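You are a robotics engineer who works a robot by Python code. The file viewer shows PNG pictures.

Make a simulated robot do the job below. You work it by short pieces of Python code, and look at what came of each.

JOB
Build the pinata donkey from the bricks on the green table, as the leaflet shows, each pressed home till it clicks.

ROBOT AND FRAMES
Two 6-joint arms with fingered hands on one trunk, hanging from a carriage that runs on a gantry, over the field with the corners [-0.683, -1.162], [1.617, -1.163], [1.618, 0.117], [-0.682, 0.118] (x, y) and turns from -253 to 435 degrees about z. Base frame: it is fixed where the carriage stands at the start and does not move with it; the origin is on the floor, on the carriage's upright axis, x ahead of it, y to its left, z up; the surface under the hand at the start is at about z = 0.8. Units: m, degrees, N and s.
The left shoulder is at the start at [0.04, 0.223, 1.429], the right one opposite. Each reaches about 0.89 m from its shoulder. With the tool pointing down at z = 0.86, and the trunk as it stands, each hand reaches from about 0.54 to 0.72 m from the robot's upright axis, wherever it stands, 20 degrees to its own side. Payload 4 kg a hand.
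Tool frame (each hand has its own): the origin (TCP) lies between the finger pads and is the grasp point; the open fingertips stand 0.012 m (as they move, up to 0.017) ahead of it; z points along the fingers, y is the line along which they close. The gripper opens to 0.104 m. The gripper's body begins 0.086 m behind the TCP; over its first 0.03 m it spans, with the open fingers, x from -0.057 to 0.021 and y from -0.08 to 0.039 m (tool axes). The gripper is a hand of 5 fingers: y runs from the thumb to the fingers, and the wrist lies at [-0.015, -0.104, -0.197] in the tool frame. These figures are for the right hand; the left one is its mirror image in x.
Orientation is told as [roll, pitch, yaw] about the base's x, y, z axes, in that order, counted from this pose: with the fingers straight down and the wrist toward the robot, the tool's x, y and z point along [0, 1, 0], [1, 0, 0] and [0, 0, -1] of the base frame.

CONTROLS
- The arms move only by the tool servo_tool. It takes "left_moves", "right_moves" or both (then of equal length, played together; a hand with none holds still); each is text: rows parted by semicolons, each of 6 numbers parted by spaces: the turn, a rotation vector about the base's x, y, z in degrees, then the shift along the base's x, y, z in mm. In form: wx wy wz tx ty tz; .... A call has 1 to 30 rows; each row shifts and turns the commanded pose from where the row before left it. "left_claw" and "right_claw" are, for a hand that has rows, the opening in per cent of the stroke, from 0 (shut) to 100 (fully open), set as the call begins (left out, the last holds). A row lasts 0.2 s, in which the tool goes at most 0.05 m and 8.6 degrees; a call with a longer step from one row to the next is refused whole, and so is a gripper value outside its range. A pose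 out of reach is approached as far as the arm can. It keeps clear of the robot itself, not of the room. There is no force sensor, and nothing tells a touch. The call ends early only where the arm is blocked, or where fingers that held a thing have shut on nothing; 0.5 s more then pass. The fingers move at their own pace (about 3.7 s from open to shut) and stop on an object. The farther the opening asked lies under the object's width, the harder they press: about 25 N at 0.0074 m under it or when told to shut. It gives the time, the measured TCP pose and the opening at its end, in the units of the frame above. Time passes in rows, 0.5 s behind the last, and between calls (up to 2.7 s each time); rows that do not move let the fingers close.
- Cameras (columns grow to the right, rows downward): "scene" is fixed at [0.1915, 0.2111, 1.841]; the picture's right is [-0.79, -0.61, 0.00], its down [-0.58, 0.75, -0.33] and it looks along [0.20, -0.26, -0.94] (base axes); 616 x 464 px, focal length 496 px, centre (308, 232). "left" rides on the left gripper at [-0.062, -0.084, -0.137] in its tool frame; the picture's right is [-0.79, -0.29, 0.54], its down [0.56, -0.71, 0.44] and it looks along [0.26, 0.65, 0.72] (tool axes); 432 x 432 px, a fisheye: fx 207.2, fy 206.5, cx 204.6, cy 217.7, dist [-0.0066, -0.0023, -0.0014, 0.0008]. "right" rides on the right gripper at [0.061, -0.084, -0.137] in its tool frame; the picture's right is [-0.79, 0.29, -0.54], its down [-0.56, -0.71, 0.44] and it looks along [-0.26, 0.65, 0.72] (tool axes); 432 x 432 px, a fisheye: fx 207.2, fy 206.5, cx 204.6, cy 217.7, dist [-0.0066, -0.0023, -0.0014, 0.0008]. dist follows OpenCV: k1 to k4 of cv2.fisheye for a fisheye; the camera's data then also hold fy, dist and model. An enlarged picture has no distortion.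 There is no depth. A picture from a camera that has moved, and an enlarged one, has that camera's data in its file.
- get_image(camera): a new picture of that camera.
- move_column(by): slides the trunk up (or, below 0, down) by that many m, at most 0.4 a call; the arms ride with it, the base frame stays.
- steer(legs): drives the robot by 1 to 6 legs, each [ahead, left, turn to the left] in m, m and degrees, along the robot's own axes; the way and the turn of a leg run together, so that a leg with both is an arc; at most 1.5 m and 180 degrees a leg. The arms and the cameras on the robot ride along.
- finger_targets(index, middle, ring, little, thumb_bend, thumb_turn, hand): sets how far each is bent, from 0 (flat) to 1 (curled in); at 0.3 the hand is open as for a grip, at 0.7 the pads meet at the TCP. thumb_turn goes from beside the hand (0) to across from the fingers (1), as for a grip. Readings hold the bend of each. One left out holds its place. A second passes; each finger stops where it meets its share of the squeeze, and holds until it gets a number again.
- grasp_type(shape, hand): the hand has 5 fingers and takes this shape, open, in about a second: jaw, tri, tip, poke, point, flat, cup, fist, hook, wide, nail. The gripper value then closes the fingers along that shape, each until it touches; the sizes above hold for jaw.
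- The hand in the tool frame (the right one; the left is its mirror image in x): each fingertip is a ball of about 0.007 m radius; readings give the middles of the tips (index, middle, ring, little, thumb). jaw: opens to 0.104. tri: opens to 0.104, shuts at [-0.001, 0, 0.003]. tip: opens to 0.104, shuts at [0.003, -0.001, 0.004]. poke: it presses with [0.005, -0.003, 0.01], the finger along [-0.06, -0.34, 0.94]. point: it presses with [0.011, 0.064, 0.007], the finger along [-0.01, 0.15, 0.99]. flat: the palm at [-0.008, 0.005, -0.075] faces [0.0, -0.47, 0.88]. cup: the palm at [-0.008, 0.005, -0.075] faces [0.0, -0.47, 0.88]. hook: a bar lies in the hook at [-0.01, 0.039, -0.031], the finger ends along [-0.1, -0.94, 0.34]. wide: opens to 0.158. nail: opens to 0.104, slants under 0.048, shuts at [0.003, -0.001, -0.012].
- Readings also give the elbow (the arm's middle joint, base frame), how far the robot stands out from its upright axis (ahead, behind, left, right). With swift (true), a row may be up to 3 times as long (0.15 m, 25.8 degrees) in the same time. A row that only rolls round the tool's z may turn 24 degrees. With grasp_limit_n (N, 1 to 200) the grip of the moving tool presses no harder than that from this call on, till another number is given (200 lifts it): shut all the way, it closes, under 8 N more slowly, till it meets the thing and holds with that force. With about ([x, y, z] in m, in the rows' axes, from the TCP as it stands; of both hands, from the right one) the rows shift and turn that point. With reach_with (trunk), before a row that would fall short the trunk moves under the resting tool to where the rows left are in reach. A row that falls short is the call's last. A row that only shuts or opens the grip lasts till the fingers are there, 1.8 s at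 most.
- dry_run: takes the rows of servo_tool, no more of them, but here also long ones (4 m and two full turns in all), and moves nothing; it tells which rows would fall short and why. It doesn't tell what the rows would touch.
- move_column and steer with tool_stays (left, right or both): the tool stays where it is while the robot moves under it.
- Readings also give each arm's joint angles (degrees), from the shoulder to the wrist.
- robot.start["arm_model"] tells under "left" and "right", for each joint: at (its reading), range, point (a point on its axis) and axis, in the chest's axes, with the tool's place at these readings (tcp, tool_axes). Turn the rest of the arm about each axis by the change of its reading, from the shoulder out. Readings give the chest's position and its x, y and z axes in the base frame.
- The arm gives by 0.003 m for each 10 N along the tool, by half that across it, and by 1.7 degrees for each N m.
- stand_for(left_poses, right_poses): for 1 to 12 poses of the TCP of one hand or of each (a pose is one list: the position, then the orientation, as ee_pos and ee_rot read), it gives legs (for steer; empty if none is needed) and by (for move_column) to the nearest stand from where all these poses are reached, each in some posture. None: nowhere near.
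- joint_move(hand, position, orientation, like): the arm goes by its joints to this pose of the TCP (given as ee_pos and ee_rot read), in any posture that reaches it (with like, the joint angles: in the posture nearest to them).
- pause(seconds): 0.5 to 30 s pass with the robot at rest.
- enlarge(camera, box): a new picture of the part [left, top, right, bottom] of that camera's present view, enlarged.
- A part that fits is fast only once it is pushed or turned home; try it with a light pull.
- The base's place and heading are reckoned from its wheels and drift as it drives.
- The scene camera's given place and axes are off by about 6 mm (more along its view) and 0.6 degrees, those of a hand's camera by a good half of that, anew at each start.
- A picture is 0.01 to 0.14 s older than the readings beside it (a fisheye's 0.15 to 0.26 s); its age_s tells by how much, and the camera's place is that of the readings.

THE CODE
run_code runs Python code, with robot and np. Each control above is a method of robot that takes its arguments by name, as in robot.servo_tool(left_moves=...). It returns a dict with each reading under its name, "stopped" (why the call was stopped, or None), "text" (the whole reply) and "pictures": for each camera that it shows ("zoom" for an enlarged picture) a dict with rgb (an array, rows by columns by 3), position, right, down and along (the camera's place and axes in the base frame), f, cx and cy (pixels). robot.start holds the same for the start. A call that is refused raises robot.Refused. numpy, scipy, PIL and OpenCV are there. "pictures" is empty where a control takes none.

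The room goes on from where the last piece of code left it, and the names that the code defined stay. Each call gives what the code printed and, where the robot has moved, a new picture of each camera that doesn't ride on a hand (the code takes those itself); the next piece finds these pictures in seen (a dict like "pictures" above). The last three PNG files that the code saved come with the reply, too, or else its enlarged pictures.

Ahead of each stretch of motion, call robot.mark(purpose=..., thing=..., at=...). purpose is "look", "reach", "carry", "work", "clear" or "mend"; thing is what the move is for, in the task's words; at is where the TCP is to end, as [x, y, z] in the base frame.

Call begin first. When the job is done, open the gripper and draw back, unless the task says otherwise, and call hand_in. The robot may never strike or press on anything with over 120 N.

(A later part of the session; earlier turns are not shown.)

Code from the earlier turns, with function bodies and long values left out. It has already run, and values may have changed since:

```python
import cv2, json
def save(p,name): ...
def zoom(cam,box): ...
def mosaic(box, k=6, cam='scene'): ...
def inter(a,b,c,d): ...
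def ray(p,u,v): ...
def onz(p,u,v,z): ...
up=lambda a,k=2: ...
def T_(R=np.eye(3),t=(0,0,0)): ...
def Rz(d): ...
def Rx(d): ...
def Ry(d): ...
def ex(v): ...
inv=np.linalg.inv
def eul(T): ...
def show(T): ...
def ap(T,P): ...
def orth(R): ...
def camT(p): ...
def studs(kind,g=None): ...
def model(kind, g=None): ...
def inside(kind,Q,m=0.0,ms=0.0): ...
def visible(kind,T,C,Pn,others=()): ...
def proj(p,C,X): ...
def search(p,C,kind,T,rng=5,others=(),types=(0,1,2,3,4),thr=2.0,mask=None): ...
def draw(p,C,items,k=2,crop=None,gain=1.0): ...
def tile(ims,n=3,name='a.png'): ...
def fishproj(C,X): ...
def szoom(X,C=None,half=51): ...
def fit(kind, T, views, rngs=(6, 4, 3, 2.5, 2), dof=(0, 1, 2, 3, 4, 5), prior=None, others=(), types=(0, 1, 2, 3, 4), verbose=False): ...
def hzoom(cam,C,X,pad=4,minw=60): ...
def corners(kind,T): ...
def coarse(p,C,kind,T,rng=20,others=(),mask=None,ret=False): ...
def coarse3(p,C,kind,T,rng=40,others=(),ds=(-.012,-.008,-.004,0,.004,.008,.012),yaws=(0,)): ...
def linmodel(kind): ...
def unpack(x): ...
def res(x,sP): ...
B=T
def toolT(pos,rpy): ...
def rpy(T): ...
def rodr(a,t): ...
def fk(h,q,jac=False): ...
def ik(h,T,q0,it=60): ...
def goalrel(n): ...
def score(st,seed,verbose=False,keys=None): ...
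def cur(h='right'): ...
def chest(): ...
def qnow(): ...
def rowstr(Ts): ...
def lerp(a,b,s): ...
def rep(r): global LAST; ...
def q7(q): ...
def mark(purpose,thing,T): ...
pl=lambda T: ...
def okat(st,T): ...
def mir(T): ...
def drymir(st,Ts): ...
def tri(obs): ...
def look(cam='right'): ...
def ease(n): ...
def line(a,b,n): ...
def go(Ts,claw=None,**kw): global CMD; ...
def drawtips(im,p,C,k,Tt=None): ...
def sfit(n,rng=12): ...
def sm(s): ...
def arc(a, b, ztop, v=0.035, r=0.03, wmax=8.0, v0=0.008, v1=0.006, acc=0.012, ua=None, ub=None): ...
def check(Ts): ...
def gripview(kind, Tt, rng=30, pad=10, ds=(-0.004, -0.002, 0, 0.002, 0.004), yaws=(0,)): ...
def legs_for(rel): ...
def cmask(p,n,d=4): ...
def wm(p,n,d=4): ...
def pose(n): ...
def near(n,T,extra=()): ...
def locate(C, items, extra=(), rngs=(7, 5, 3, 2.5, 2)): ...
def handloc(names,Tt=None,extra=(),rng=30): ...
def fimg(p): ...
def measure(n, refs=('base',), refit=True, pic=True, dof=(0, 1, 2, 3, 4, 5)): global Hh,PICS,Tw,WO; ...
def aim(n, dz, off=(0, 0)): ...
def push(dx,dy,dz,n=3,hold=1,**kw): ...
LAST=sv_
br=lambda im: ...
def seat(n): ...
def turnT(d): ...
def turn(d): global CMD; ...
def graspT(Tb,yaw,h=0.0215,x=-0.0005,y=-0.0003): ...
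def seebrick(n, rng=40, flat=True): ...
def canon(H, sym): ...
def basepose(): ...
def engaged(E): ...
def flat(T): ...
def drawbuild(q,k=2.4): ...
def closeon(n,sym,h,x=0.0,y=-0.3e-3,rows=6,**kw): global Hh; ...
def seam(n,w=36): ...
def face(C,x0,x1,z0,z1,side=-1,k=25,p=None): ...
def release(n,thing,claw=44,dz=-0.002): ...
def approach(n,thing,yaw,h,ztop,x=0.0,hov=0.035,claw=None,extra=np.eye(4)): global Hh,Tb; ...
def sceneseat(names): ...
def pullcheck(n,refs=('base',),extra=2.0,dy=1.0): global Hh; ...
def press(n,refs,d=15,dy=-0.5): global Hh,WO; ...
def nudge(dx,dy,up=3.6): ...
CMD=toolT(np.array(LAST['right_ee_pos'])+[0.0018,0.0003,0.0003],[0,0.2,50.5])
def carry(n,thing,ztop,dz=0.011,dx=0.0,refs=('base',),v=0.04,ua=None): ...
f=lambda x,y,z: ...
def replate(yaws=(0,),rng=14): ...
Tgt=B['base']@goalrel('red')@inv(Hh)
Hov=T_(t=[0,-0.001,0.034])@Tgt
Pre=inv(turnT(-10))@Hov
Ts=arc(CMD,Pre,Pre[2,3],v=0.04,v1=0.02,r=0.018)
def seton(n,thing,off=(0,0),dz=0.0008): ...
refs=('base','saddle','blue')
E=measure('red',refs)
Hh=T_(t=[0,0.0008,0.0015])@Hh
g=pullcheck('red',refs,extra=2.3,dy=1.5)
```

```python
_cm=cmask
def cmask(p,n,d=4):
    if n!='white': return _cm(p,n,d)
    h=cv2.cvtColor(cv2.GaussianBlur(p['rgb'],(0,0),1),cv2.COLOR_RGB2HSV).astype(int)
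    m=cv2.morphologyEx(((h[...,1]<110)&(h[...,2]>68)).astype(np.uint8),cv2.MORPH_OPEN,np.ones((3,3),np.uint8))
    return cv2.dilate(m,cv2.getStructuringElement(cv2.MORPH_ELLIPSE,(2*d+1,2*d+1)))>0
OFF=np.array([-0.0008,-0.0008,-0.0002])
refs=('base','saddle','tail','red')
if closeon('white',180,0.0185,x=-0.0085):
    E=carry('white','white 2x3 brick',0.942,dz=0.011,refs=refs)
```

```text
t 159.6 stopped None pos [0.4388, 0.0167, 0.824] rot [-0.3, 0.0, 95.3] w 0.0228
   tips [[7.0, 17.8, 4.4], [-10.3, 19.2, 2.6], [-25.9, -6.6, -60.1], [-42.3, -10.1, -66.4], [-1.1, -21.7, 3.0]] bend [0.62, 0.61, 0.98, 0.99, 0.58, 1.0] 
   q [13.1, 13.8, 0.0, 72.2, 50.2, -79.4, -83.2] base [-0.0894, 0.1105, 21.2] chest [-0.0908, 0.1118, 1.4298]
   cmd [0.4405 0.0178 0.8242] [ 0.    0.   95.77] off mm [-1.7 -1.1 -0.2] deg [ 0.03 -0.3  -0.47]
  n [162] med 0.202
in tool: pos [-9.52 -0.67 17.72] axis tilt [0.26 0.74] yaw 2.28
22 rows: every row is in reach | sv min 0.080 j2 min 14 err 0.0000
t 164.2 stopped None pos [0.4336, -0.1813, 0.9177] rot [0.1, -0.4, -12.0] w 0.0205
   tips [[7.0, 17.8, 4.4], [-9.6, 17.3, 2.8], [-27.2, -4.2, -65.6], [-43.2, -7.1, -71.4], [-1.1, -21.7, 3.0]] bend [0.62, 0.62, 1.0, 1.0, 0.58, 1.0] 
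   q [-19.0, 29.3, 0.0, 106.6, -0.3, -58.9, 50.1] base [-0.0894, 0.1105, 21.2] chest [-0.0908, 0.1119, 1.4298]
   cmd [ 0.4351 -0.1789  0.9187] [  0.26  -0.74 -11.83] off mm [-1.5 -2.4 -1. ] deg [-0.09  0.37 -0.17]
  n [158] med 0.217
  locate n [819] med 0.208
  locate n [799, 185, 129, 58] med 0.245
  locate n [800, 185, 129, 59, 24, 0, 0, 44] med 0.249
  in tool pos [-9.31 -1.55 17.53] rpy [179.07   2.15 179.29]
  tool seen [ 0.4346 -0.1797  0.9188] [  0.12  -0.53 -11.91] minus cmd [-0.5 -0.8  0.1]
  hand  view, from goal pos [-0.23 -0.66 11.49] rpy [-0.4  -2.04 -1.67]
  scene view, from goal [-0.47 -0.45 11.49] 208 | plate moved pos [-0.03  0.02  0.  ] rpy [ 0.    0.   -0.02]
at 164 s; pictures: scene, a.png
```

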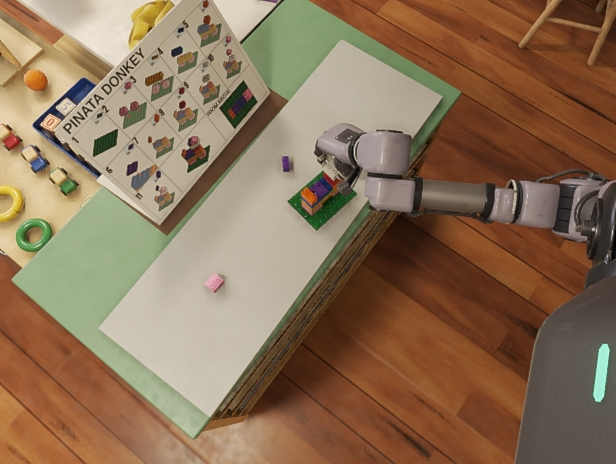

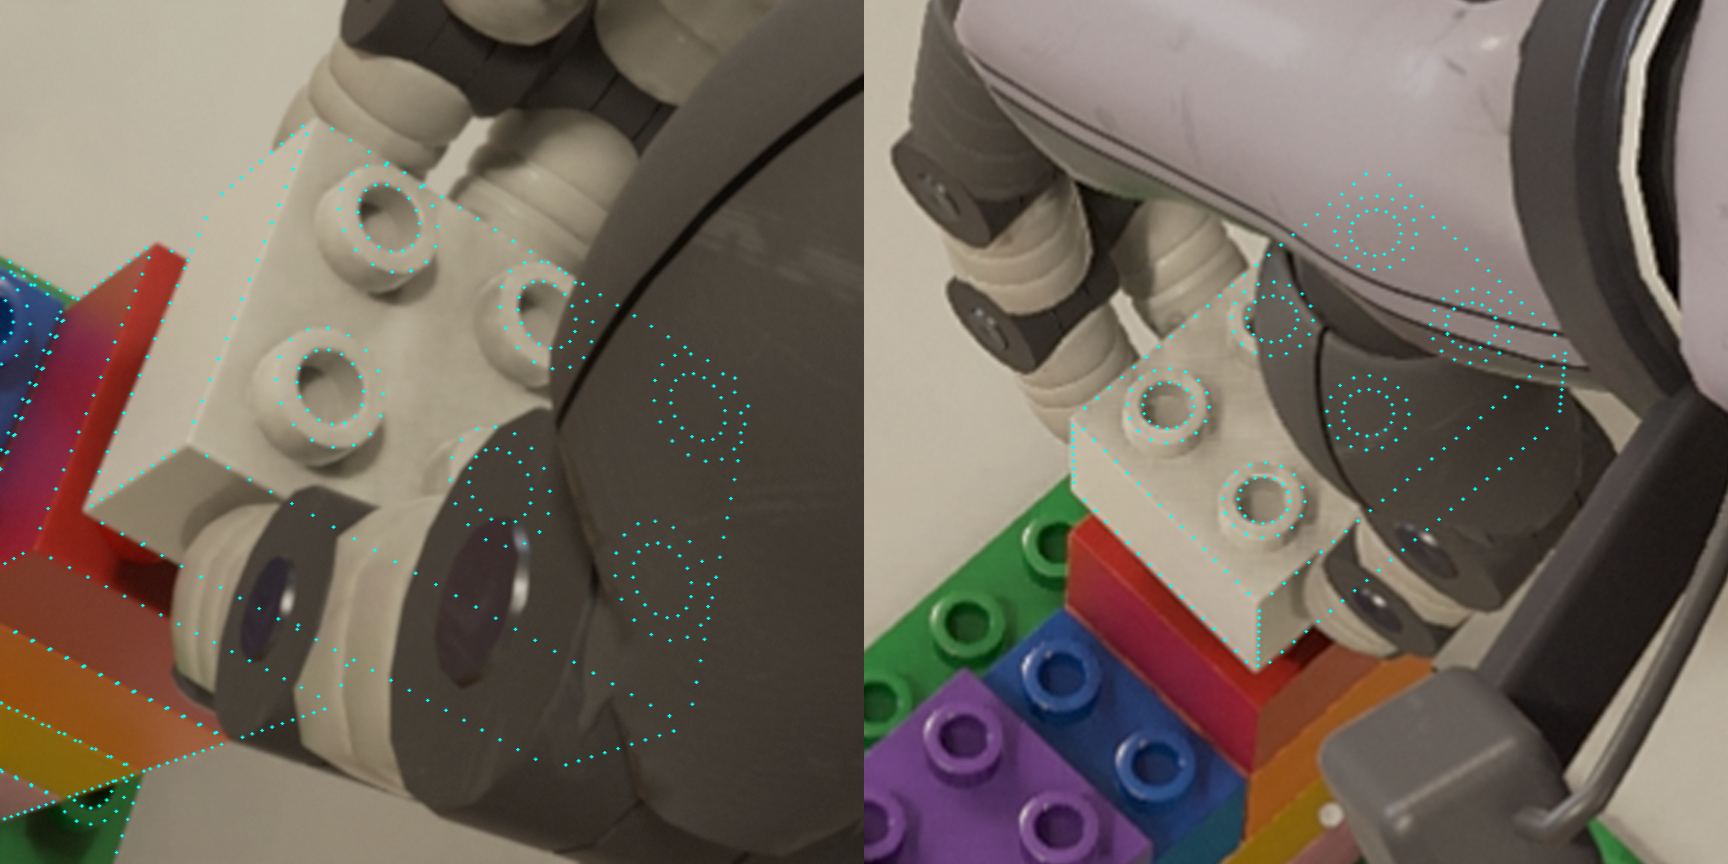

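```python
a=aim('white',0.0078,off=(0,-0.0003));go(line(CMD,a,2)+[a]*2);E=measure('white',refs)
if np.abs(E[:2,3]).max()<0.0015:
    seton('white','white 2x3 brick',off=(0.0,-0.0002))
    E=measure('white',refs)
    if engaged(E): g=press('white',refs,14)
```

```text
t 165.1 stopped None pos [0.433, -0.1812, 0.9161] rot [1.9, -0.9, -10.3] w 0.0205
   tips [[7.0, 17.8, 4.4], [-9.6, 17.3, 2.8], [-27.2, -4.2, -65.6], [-43.2, -7.1, -71.4], [-1.1, -21.7, 3.0]] bend [0.62, 0.62, 1.0, 1.0, 0.58, 1.0] 
   q [-20.6, 30.9, 0.0, 106.3, 1.6, -55.0, 50.8] base [-0.0894, 0.1105, 21.2] chest [-0.0908, 0.1119, 1.4298]
   cmd [ 0.4349 -0.1796  0.9153] [  2.3   -1.12 -10.18] off mm [-1.9 -1.6  0.8] deg [-0.35  0.29 -0.13]
  n [158] med 0.25
  locate n [795] med 0.244
  locate n [757, 177, 153, 57] med 0.265
  locate n [758, 177, 153, 59, 22, 0, 0, 51] med 0.267
  in tool pos [-9.38 -1.31 17.78] rpy [179.1    2.1  179.07]
  tool seen [ 0.4333 -0.1812  0.9155] [  1.96  -1.13 -10.48] minus cmd [-1.6 -1.5  0.1]
  hand  view, from goal pos [ 0.97 -0.97  7.62] rpy [ 0.26 -0.16 -0.  ]
  scene view, from goal [ 0.64 -0.6   7.62] 215 | plate moved pos [-0.03 -0.02  0.  ] rpy [ 0.    0.   -0.02]
t 166.4 stopped None pos [0.4369, -0.1802, 0.9119] rot [2.2, -0.6, -10.4] w 0.0212
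   tips [[7.0, 16.9, 4.0], [-9.6, 17.3, 2.8], [-27.2, -4.2, -65.6], [-43.2, -7.1, -71.4], [-0.8, -23.6, 2.5]] bend [0.62, 0.62, 1.0, 1.0, 0.58, 1.0] 
   q [-20.0, 30.4, 0.0, 105.3, 2.1, -54.6, 50.1] base [-0.0895, 0.1105, 21.2] chest [-0.0908, 0.1118, 1.4299]
   cmd [ 0.4359 -0.1788  0.9085] [  2.46  -0.86 -10.17] off mm [ 1.  -1.4  3.4] deg [-0.21  0.3  -0.23]
  n [156] med 0.231
  locate n [800] med 0.219
  locate n [770, 175, 145, 34] med 0.268
  locate n [773, 175, 147, 50, 15, 0, 0, 47] med 0.275
  in tool pos [-9.49 -1.65 17.25] rpy [178.66   2.39 179.07]
  tool seen [ 0.4356 -0.1796  0.9118] [  2.29  -0.82 -10.45] minus cmd [-0.4 -0.8  3.2]
  hand  view, from goal pos [-0.89  0.55  4.41] rpy [-0.49 -0.11  0.03]
  scene view, from goal [-0.91  0.81  4.41] 206 | plate moved pos [-0.04  0.03  0.  ] rpy [ 0.    0.   -0.02]
at 166 s; pictures: scene, a.png
```

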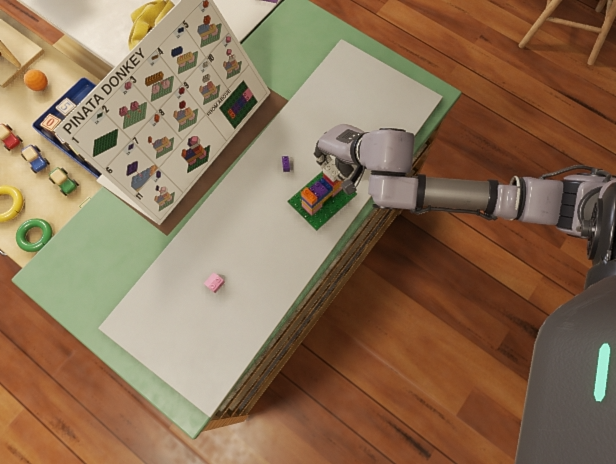

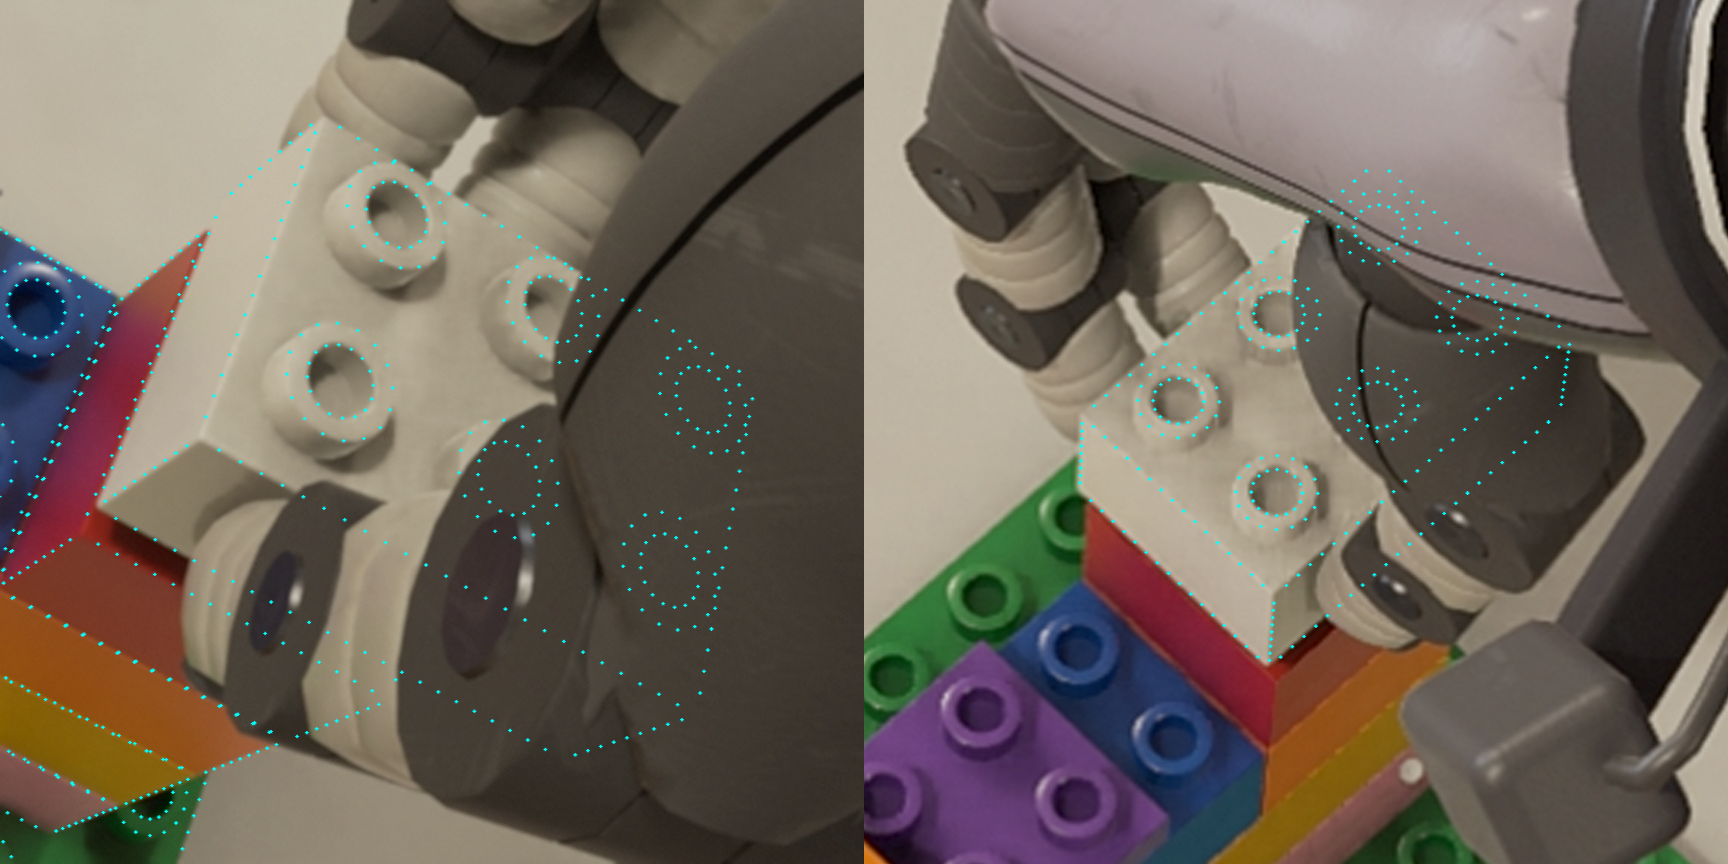

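```python
nudge(0.8,-0.65,up=3.6)
E=measure('white',refs)
if engaged(E): g=press('white',refs,14)
```

```text
t 167.7 stopped None pos [0.4346, -0.18, 0.9108] rot [2.2, -0.6, -10.4] w 0.0213
   tips [[7.0, 16.9, 4.0], [-9.6, 17.3, 2.8], [-27.2, -4.2, -65.6], [-43.2, -7.1, -71.4], [-0.8, -23.6, 2.5]] bend [0.62, 0.62, 1.0, 1.0, 0.58, 1.0] 
   q [-20.2, 30.5, 0.0, 105.3, 2.1, -54.4, 50.3] base [-0.0894, 0.1105, 21.2] chest [-0.0907, 0.1119, 1.4299]
   cmd [ 0.4351 -0.1795  0.9085] [  2.46  -0.86 -10.17] off mm [-0.5 -0.5  2.3] deg [-0.21  0.3  -0.23]
  n [149] med 0.293
  locate n [794] med 0.223
  locate n [762, 173, 154, 38] med 0.255
  locate n [760, 173, 154, 55, 20, 0, 0, 55] med 0.267
  in tool pos [-9.31 -1.29 17.56] rpy [179.38   1.31 178.66]
  tool seen [ 0.4345 -0.1804  0.911 ] [  2.25  -0.74 -10.64] minus cmd [-0.7 -0.9  2.5]
  hand  view, from goal pos [-0.14 -0.09  3.39] rpy [0.18 0.92 0.27]
  scene view, from goal [-0.06  0.03  3.39] 207 | plate moved pos [-0.15  0.23  0.  ] rpy [0.   0.   0.11]
t 169.2 stopped None pos [0.4358, -0.1796, 0.9041] rot [2.4, -1.1, -10.2] w 0.0231
   tips [[7.3, 16.3, 2.7], [-9.8, 17.1, 1.9], [-27.2, -4.2, -65.6], [-43.2, -7.1, -71.4], [-1.2, -24.0, 2.4]] bend [0.64, 0.64, 1.0, 1.0, 0.57, 1.0] 
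   q [-19.8, 29.5, 0.0, 104.0, 1.3, -53.1, 49.7] base [-0.0895, 0.1105, 21.2] chest [-0.0904, 0.1113, 1.4299]
   cmd [ 0.4347 -0.1794  0.8945] [  2.46  -0.86 -10.17] off mm [ 1.1 -0.2  9.6] deg [-0.1  -0.23 -0.03]
  n [150] med 0.228
  locate n [792] med 0.217
  locate n [761, 171, 150, 35] med 0.266
  locate n [761, 172, 151, 53, 20, 0, 0, 53] med 0.257
  in tool pos [-9.66 -3.15 14.5 ] rpy [178.73   2.47 179.11]
  tool seen [ 0.436  -0.1801  0.9052] [  2.29  -1.18 -10.43] minus cmd [ 1.4 -0.7 10.7]
  hand  view, from goal pos [-0.21 -0.36  0.59] rpy [-0.05 -0.2   0.01]
  scene view, from goal [-0.24  0.03  0.59] 206 | plate moved pos [-0.16  0.26  0.  ] rpy [0.   0.   0.12]
  seat: gap -0.05 mm | with tilt pos [0.06 0.   0.05] rpy [ 0.01 -0.28 -0.  ]
at 169 s; pictures: scene, a.png
```

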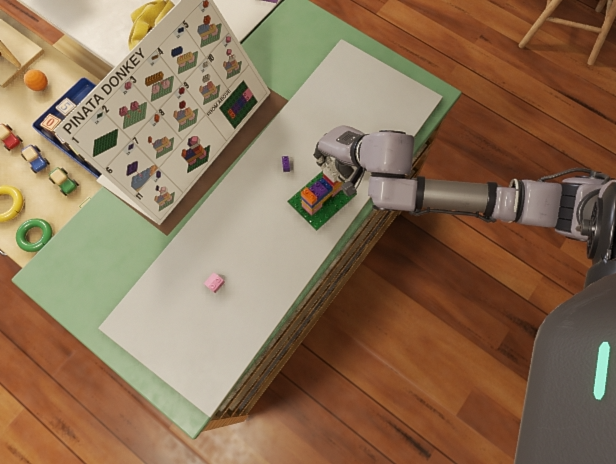

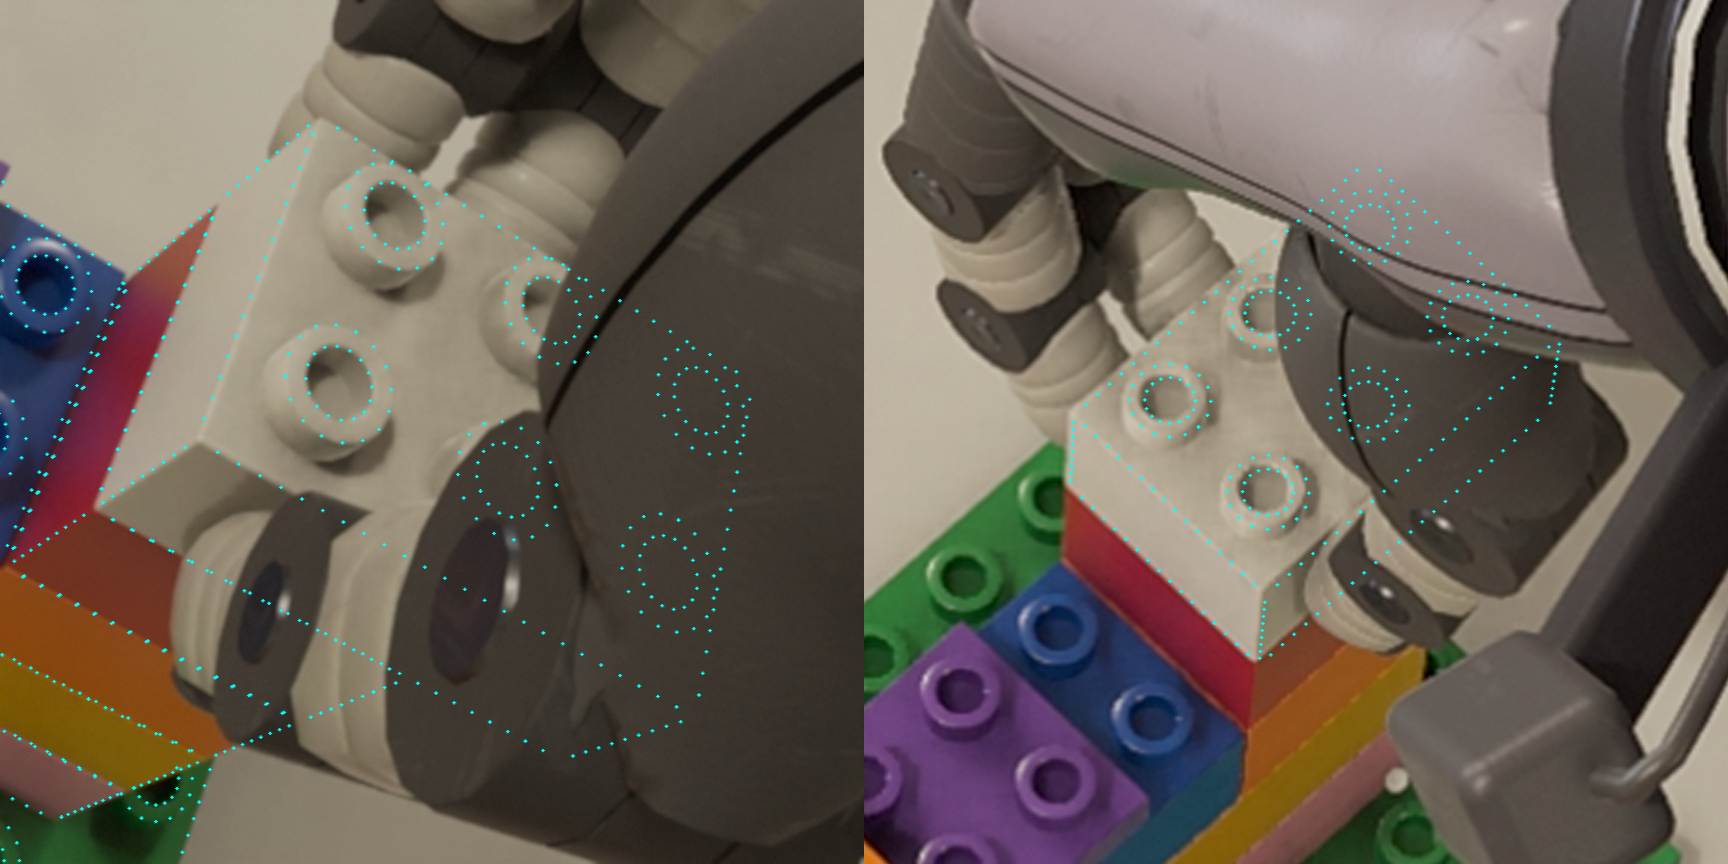

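```python
Hh=T_(t=[0,0.0008,0.0015])@Hh
g=pullcheck('white',refs,extra=2.3,dy=1.2)
if g<0.0005 and LAST['stopped'] is None:
    release('white','white 2x3 brick',claw=44,dz=-0.0015)
    T3,k_,_=sfit('slope');print(k_,(T3-B['slope'])[:3,3])
    approach('slope','pink slope brick',90,0.0188,0.945,x=-0.003)
```

```text
t 170.2 stopped None pos [0.4346, -0.182, 0.9056] rot [2.2, -0.7, -10.4] w 0.022
   tips [[7.3, 17.6, 3.8], [-10.4, 16.5, 3.5], [-27.2, -4.2, -65.6], [-43.2, -7.1, -71.4], [-2.5, -23.3, 2.9]] bend [0.63, 0.63, 1.0, 1.0, 0.57, 1.0] 
   q [-20.1, 30.2, 0.0, 104.6, 1.8, -53.7, 50.1] base [-0.0894, 0.1105, 21.2] chest [-0.0908, 0.1118, 1.4295]
   cmd [ 0.4358 -0.1796  0.9075] [  2.46  -0.86 -10.17] off mm [-1.2 -2.4 -1.9] deg [-0.23  0.2  -0.23]
  n [151] med 0.25
  locate n [792] med 0.238
  locate n [749, 174, 149, 44] med 0.266
  locate n [753, 174, 149, 56, 22, 0, 0, 55] med 0.258
  in tool pos [-9.64 -2.27 16.18] rpy [179.11   2.41 178.73]
  tool seen [ 0.4354 -0.1802  0.9066] [  2.29  -0.95 -10.78] minus cmd [-0.4 -0.5 -0.9]
  hand  view, from goal pos [-0.17 -0.17  0.33] rpy [ 0.11 -0.13  0.03]
  scene view, from goal [0.77 0.84 0.33] 204 | plate moved pos [ 0.22 -0.78  0.  ] rpy [ 0.    0.   -0.08]
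  seat: gap -0.11 mm | with tilt pos [ 0.05  0.01 -0.02] rpy [ 0.03 -0.27 -0.  ]
   plate lifted by about 0.9 mm
t 171.2 stopped None pos [0.434, -0.1806, 0.9064] rot [2.2, -0.7, -10.4] w 0.0373
   tips [[7.7, 23.8, 4.2], [-10.2, 24.8, 3.4], [-26.4, -4.3, -64.2], [-41.0, -8.4, -69.3], [-1.4, -29.9, 3.3]] bend [0.57, 0.57, 1.0, 1.0, 0.57, 1.0] 
   q [-20.0, 30.1, 0.0, 104.4, 1.8, -53.6, 50.0] base [-0.0894, 0.1105, 21.2] chest [-0.0908, 0.1119, 1.4298]
   cmd [ 0.4358 -0.1796  0.906 ] [  2.46  -0.86 -10.17] off mm [-1.8 -1.   0.4] deg [-0.23  0.2  -0.23]
198 [-0.     -0.0001  0.    ]
20 rows: every row is in reach | sv min 0.049 j2 min 1 err 0.0000
t 175.3 stopped None pos [0.5, 0.1447, 0.859] rot [-0.1, 0.2, 88.0] w 0.046
   tips [[7.7, 30.5, 3.9], [-9.7, 29.8, 4.6], [-25.7, -7.0, -56.3], [-41.5, -9.8, -62.1], [-0.3, -31.3, 2.8]] bend [0.52, 0.53, 0.95, 0.96, 0.51, 1.0] 
   q [28.6, 1.2, 0.0, 57.7, 36.3, -73.5, -73.8] base [-0.0894, 0.1105, 21.2] chest [-0.0908, 0.1119, 1.4298]
   cmd [0.5017 0.1468 0.8602] [ 0.    0.   88.28] off mm [-1.7 -2.1 -1.2] deg [-0.2  -0.09 -0.28]
  n [972] med 0.169
plate moved pos [ 1.23 -1.5   0.  ] rpy [0.   0.   1.31] now pos [ 436.87 -150.32  806.42] rpy [  0.     0.   -98.24]
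  n [175] med 0.206
slope seen pos [502.03 148.07 804.  ] rpy [ 0.07  0.39 -1.51] | expected pos [504.71 146.37 806.42] rpy [ 0.    0.   -1.72]
t 176.6 stopped None pos [0.498, 0.1462, 0.8211] rot [-0.2, 0.2, 88.0] w 0.046
   tips [[7.7, 30.5, 3.9], [-9.7, 29.8, 4.6], [-25.7, -7.0, -56.3], [-41.5, -9.8, -62.1], [-0.3, -31.3, 2.8]] bend [0.52, 0.53, 0.95, 0.96, 0.51, 1.0] 
   q [31.6, 1.0, 0.0, 45.9, 38.1, -66.4, -79.4] base [-0.0894, 0.1105, 21.2] chest [-0.0908, 0.1118, 1.4298]
   cmd [0.499  0.1484 0.8228] [ 0.    0.   88.49] off mm [-1.  -2.2 -1.7] deg [-0.21 -0.19 -0.49]
  n [171] med 0.237
in tool: pos [-2.34 -0.38 17.18] axis tilt [-0.61 -0.16] yaw 0.24
at 177 s; pictures: scene, a.png
```

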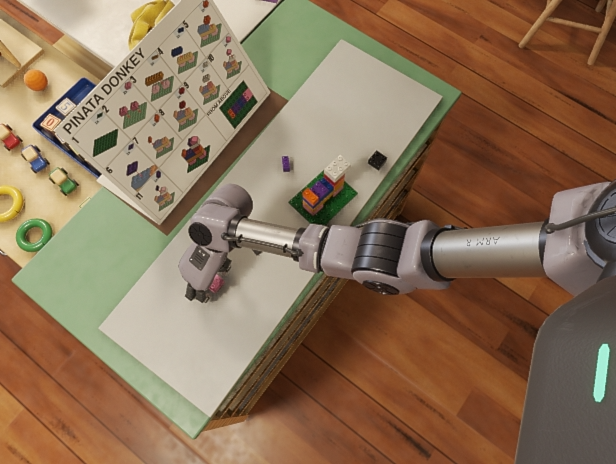

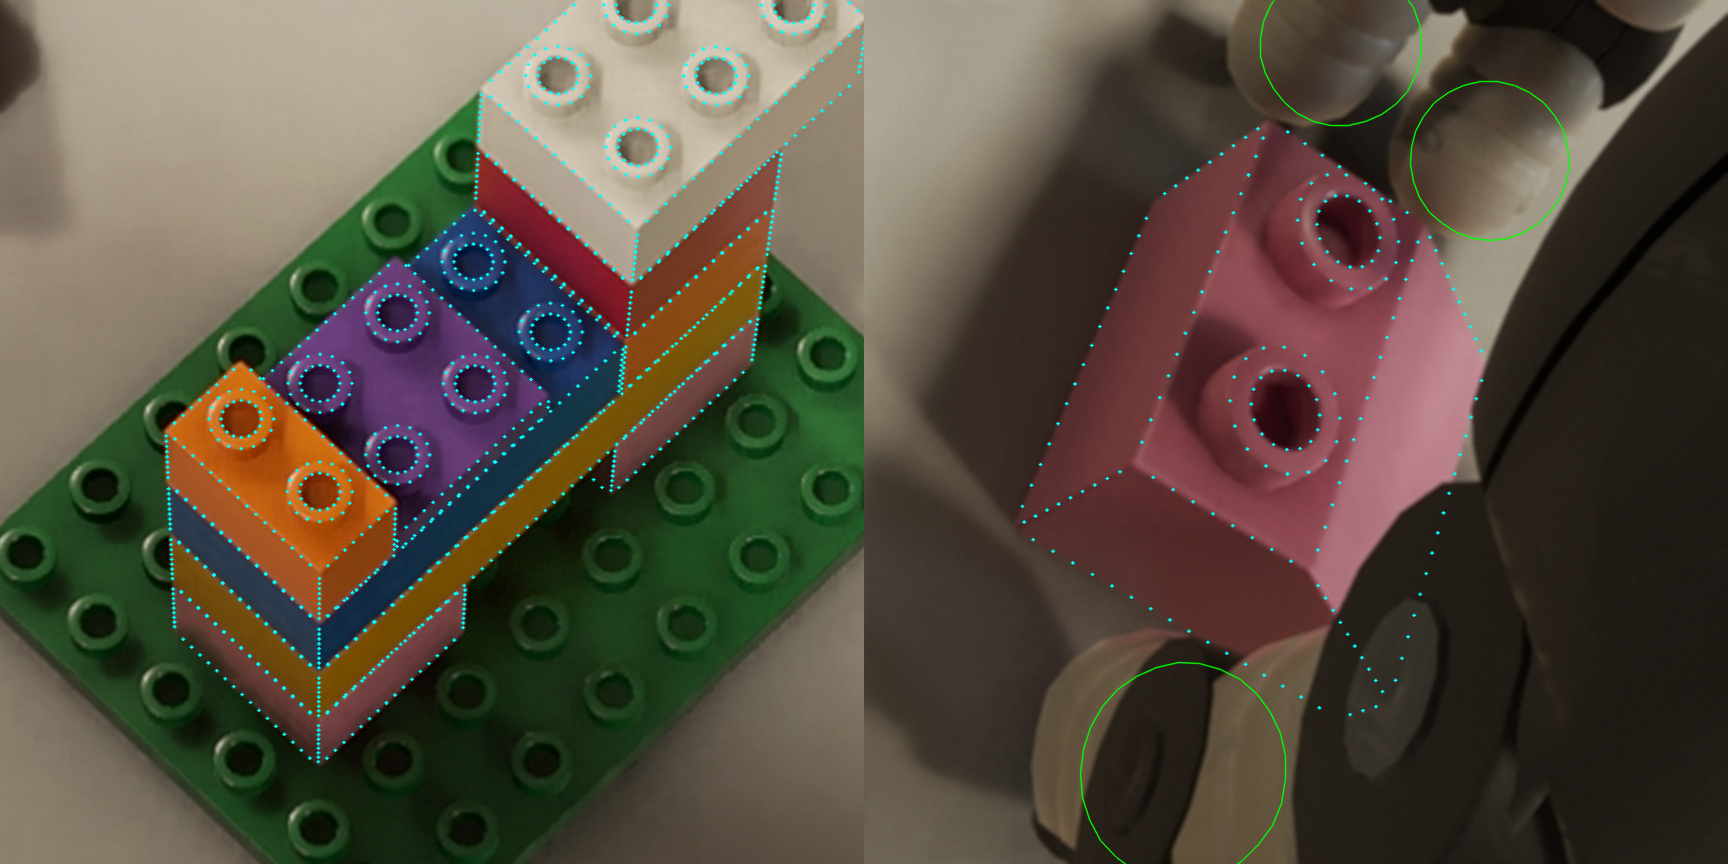

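```python
sceneseat(['blue','saddle','tail','white'])
refs=('base','saddle','tail','white')
OFF=np.array([-0.0006,-0.0008,-0.0001])
if closeon('slope',360,0.0175,x=-0.003):
    E=carry('slope','pink slope brick',0.958,dz=0.010,refs=refs,v=0.045)
```

```text
blue gap by scene 0.12 187
   saddle gap by scene 0.03 177
   tail gap by scene -0.03 163
   white gap by scene 0.08 337
t 178.3 stopped None pos [0.4981, 0.1461, 0.8213] rot [-0.2, 0.2, 88.0] w 0.0222
   tips [[6.9, 18.7, 4.4], [-9.7, 18.4, 4.1], [-25.7, -6.8, -60.7], [-42.0, -8.5, -66.3], [0.1, -22.9, 3.4]] bend [0.62, 0.62, 0.99, 0.99, 0.58, 1.0] 
   q [31.6, 1.1, 0.0, 45.9, 38.1, -66.4, -79.4] base [-0.0894, 0.1105, 21.2] chest [-0.0908, 0.1119, 1.4298]
   cmd [0.499  0.1484 0.8228] [ 0.    0.   88.49] off mm [-0.9 -2.3 -1.5] deg [-0.21 -0.19 -0.49]
  n [151] med 0.194
in tool: pos [-2.15 -1.27 16.04] axis tilt [-0.06 -0.01] yaw -0.93
21 rows: every row is in reach | sv min 0.060 j2 min 1 err 0.0000
t 182.7 stopped None pos [0.4303, -0.197, 0.9337] rot [-0.3, 0.3, -7.4] w 0.0222
   tips [[6.9, 18.7, 4.4], [-9.7, 18.4, 4.1], [-27.0, -3.5, -66.5], [-43.0, -8.4, -71.4], [0.1, -22.9, 3.4]] bend [0.62, 0.62, 1.0, 1.0, 0.58, 1.0] 
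   q [-23.1, 37.2, 0.0, 109.6, 6.2, -56.8, 50.4] base [-0.0894, 0.1105, 21.2] chest [-0.0908, 0.1119, 1.4298]
   cmd [ 0.4321 -0.195   0.9351] [-0.06  0.01 -7.31] off mm [-1.8 -2.  -1.4] deg [-0.2   0.32 -0.09]
  n [143] med 0.422
  locate n [763] med 0.224
  locate n [726, 173, 135, 165] med 0.245
  locate n [726, 173, 135, 167, 0, 0, 0, 91] med 0.251
  in tool pos [-2.18 -1.47 16.1 ] rpy [-179.99    0.25 -179.12]
  tool seen [ 0.4312 -0.1963  0.9345] [-0.21  0.19 -7.46] minus cmd [-0.9 -1.2 -0.5]
  hand  view, from goal pos [ 0.52 -0.51  9.53] rpy [-0.17 -0.46 -0.1 ]
  scene view, from goal [ 0.32 -0.36  9.53] 158 | plate moved pos [-0.03  0.06  0.  ] rpy [0.   0.   0.01]
at 183 s; pictures: scene, a.png
```

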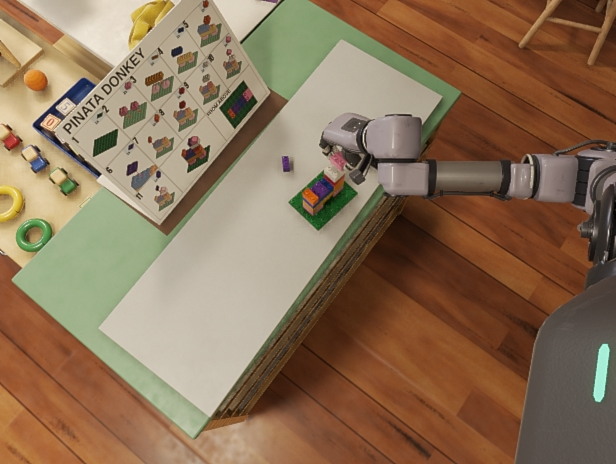

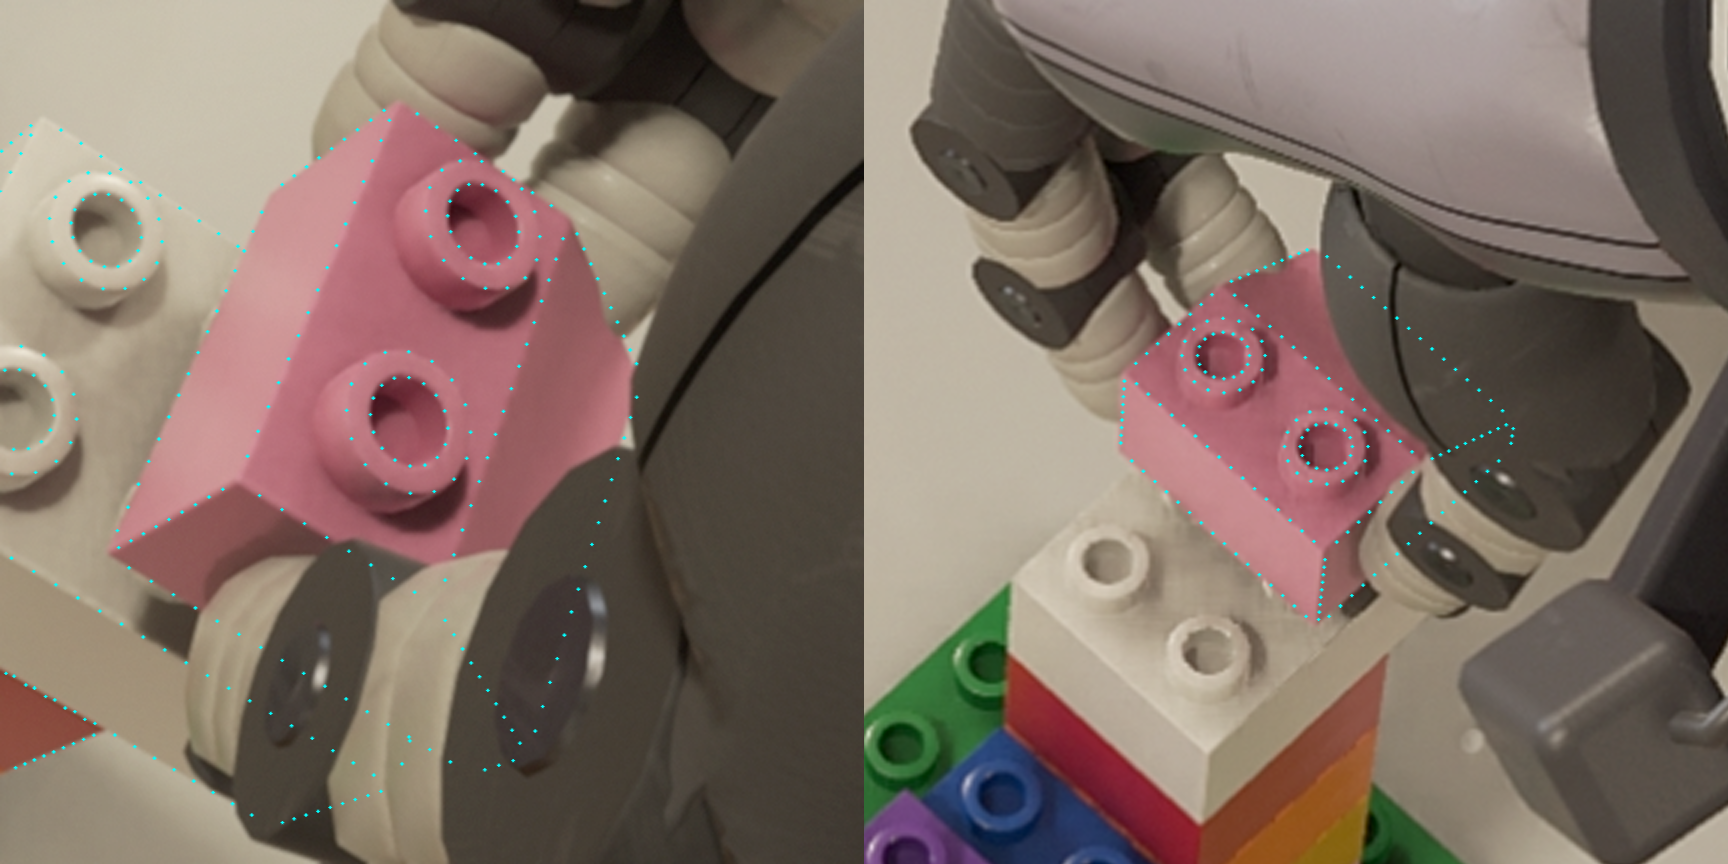

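```python
seton('slope','pink slope brick',off=(0.0002,-0.0004))
E=measure('slope',refs)
if engaged(E): g=press('slope',refs,13)
```

```text
t 184.0 stopped None pos [0.431, -0.197, 0.9281] rot [0.0, -0.1, -7.3] w 0.0222
   tips [[6.9, 18.7, 4.4], [-10.0, 17.4, 4.7], [-27.0, -3.5, -66.5], [-43.0, -8.4, -71.4], [0.1, -22.9, 3.4]] bend [0.62, 0.62, 1.0, 1.0, 0.58, 1.0] 
   q [-22.9, 36.2, 0.0, 108.3, 5.6, -55.3, 50.0] base [-0.0895, 0.1105, 21.2] chest [-0.0908, 0.1118, 1.4299]
   cmd [ 0.4322 -0.1948  0.9264] [ 0.4  -0.17 -7.22] off mm [-1.2 -2.2  1.7] deg [-0.39  0.12 -0.08]
  n [141] med 0.386
  locate n [742] med 0.249
  locate n [693, 174, 137, 159] med 0.257
  locate n [692, 174, 137, 159, 0, 0, 0, 102] med 0.257
  in tool pos [-2.15 -1.62 15.87] rpy [ 179.8     0.32 -179.12]
  tool seen [ 0.4316 -0.1959  0.9283] [ 0.13 -0.25 -7.24] minus cmd [-0.6 -1.1  1.9]
  hand  view, from goal pos [ 0.02 -0.16  3.47] rpy [ 0.04 -0.18  0.12]
  scene view, from goal [-0.05  0.06  3.47] 162 | plate moved pos [0.11 0.21 0.  ] rpy [ 0.    0.   -0.14]
t 185.5 stopped None pos [0.4318, -0.1963, 0.9228] rot [0.1, -0.2, -7.2] w 0.023
   tips [[6.8, 17.2, 3.8], [-9.7, 15.9, 3.1], [-27.0, -3.5, -66.5], [-43.0, -8.4, -71.4], [0.1, -23.5, 2.4]] bend [0.63, 0.63, 1.0, 1.0, 0.57, 1.0] 
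   q [-22.4, 35.2, 0.0, 107.3, 5.1, -54.5, 49.1] base [-0.0894, 0.1104, 21.2] chest [-0.0903, 0.1112, 1.4299]
   cmd [ 0.4317 -0.1948  0.9134] [ 0.4  -0.17 -7.22] off mm [ 0.1 -1.5  9.4] deg [-0.3   0.01  0.02]
  n [145] med 0.396
  locate n [740] med 0.287
  locate n [692, 176, 137, 152] med 0.256
  locate n [692, 176, 137, 152, 1, 0, 0, 104] med 0.254
  in tool pos [-2.43 -2.69 14.27] rpy [ 179.61   -0.   -179.2 ]
  tool seen [ 0.4329 -0.1958  0.9233] [ 0.02 -0.52 -7.16] minus cmd [ 1.1 -1.1 10. ]
  hand  view, from goal pos [0.09 0.03 0.12] rpy [0.13 0.03 0.28]
  scene view, from goal [0.06 0.49 0.12] 160 | plate moved pos [0.09 0.29 0.  ] rpy [ 0.    0.   -0.13]
  seat: gap 0.10 mm | with tilt pos [-0.02  0.04  0.1 ] rpy [0.18 0.13 0.  ]
at 186 s; pictures: scene, a.png
```

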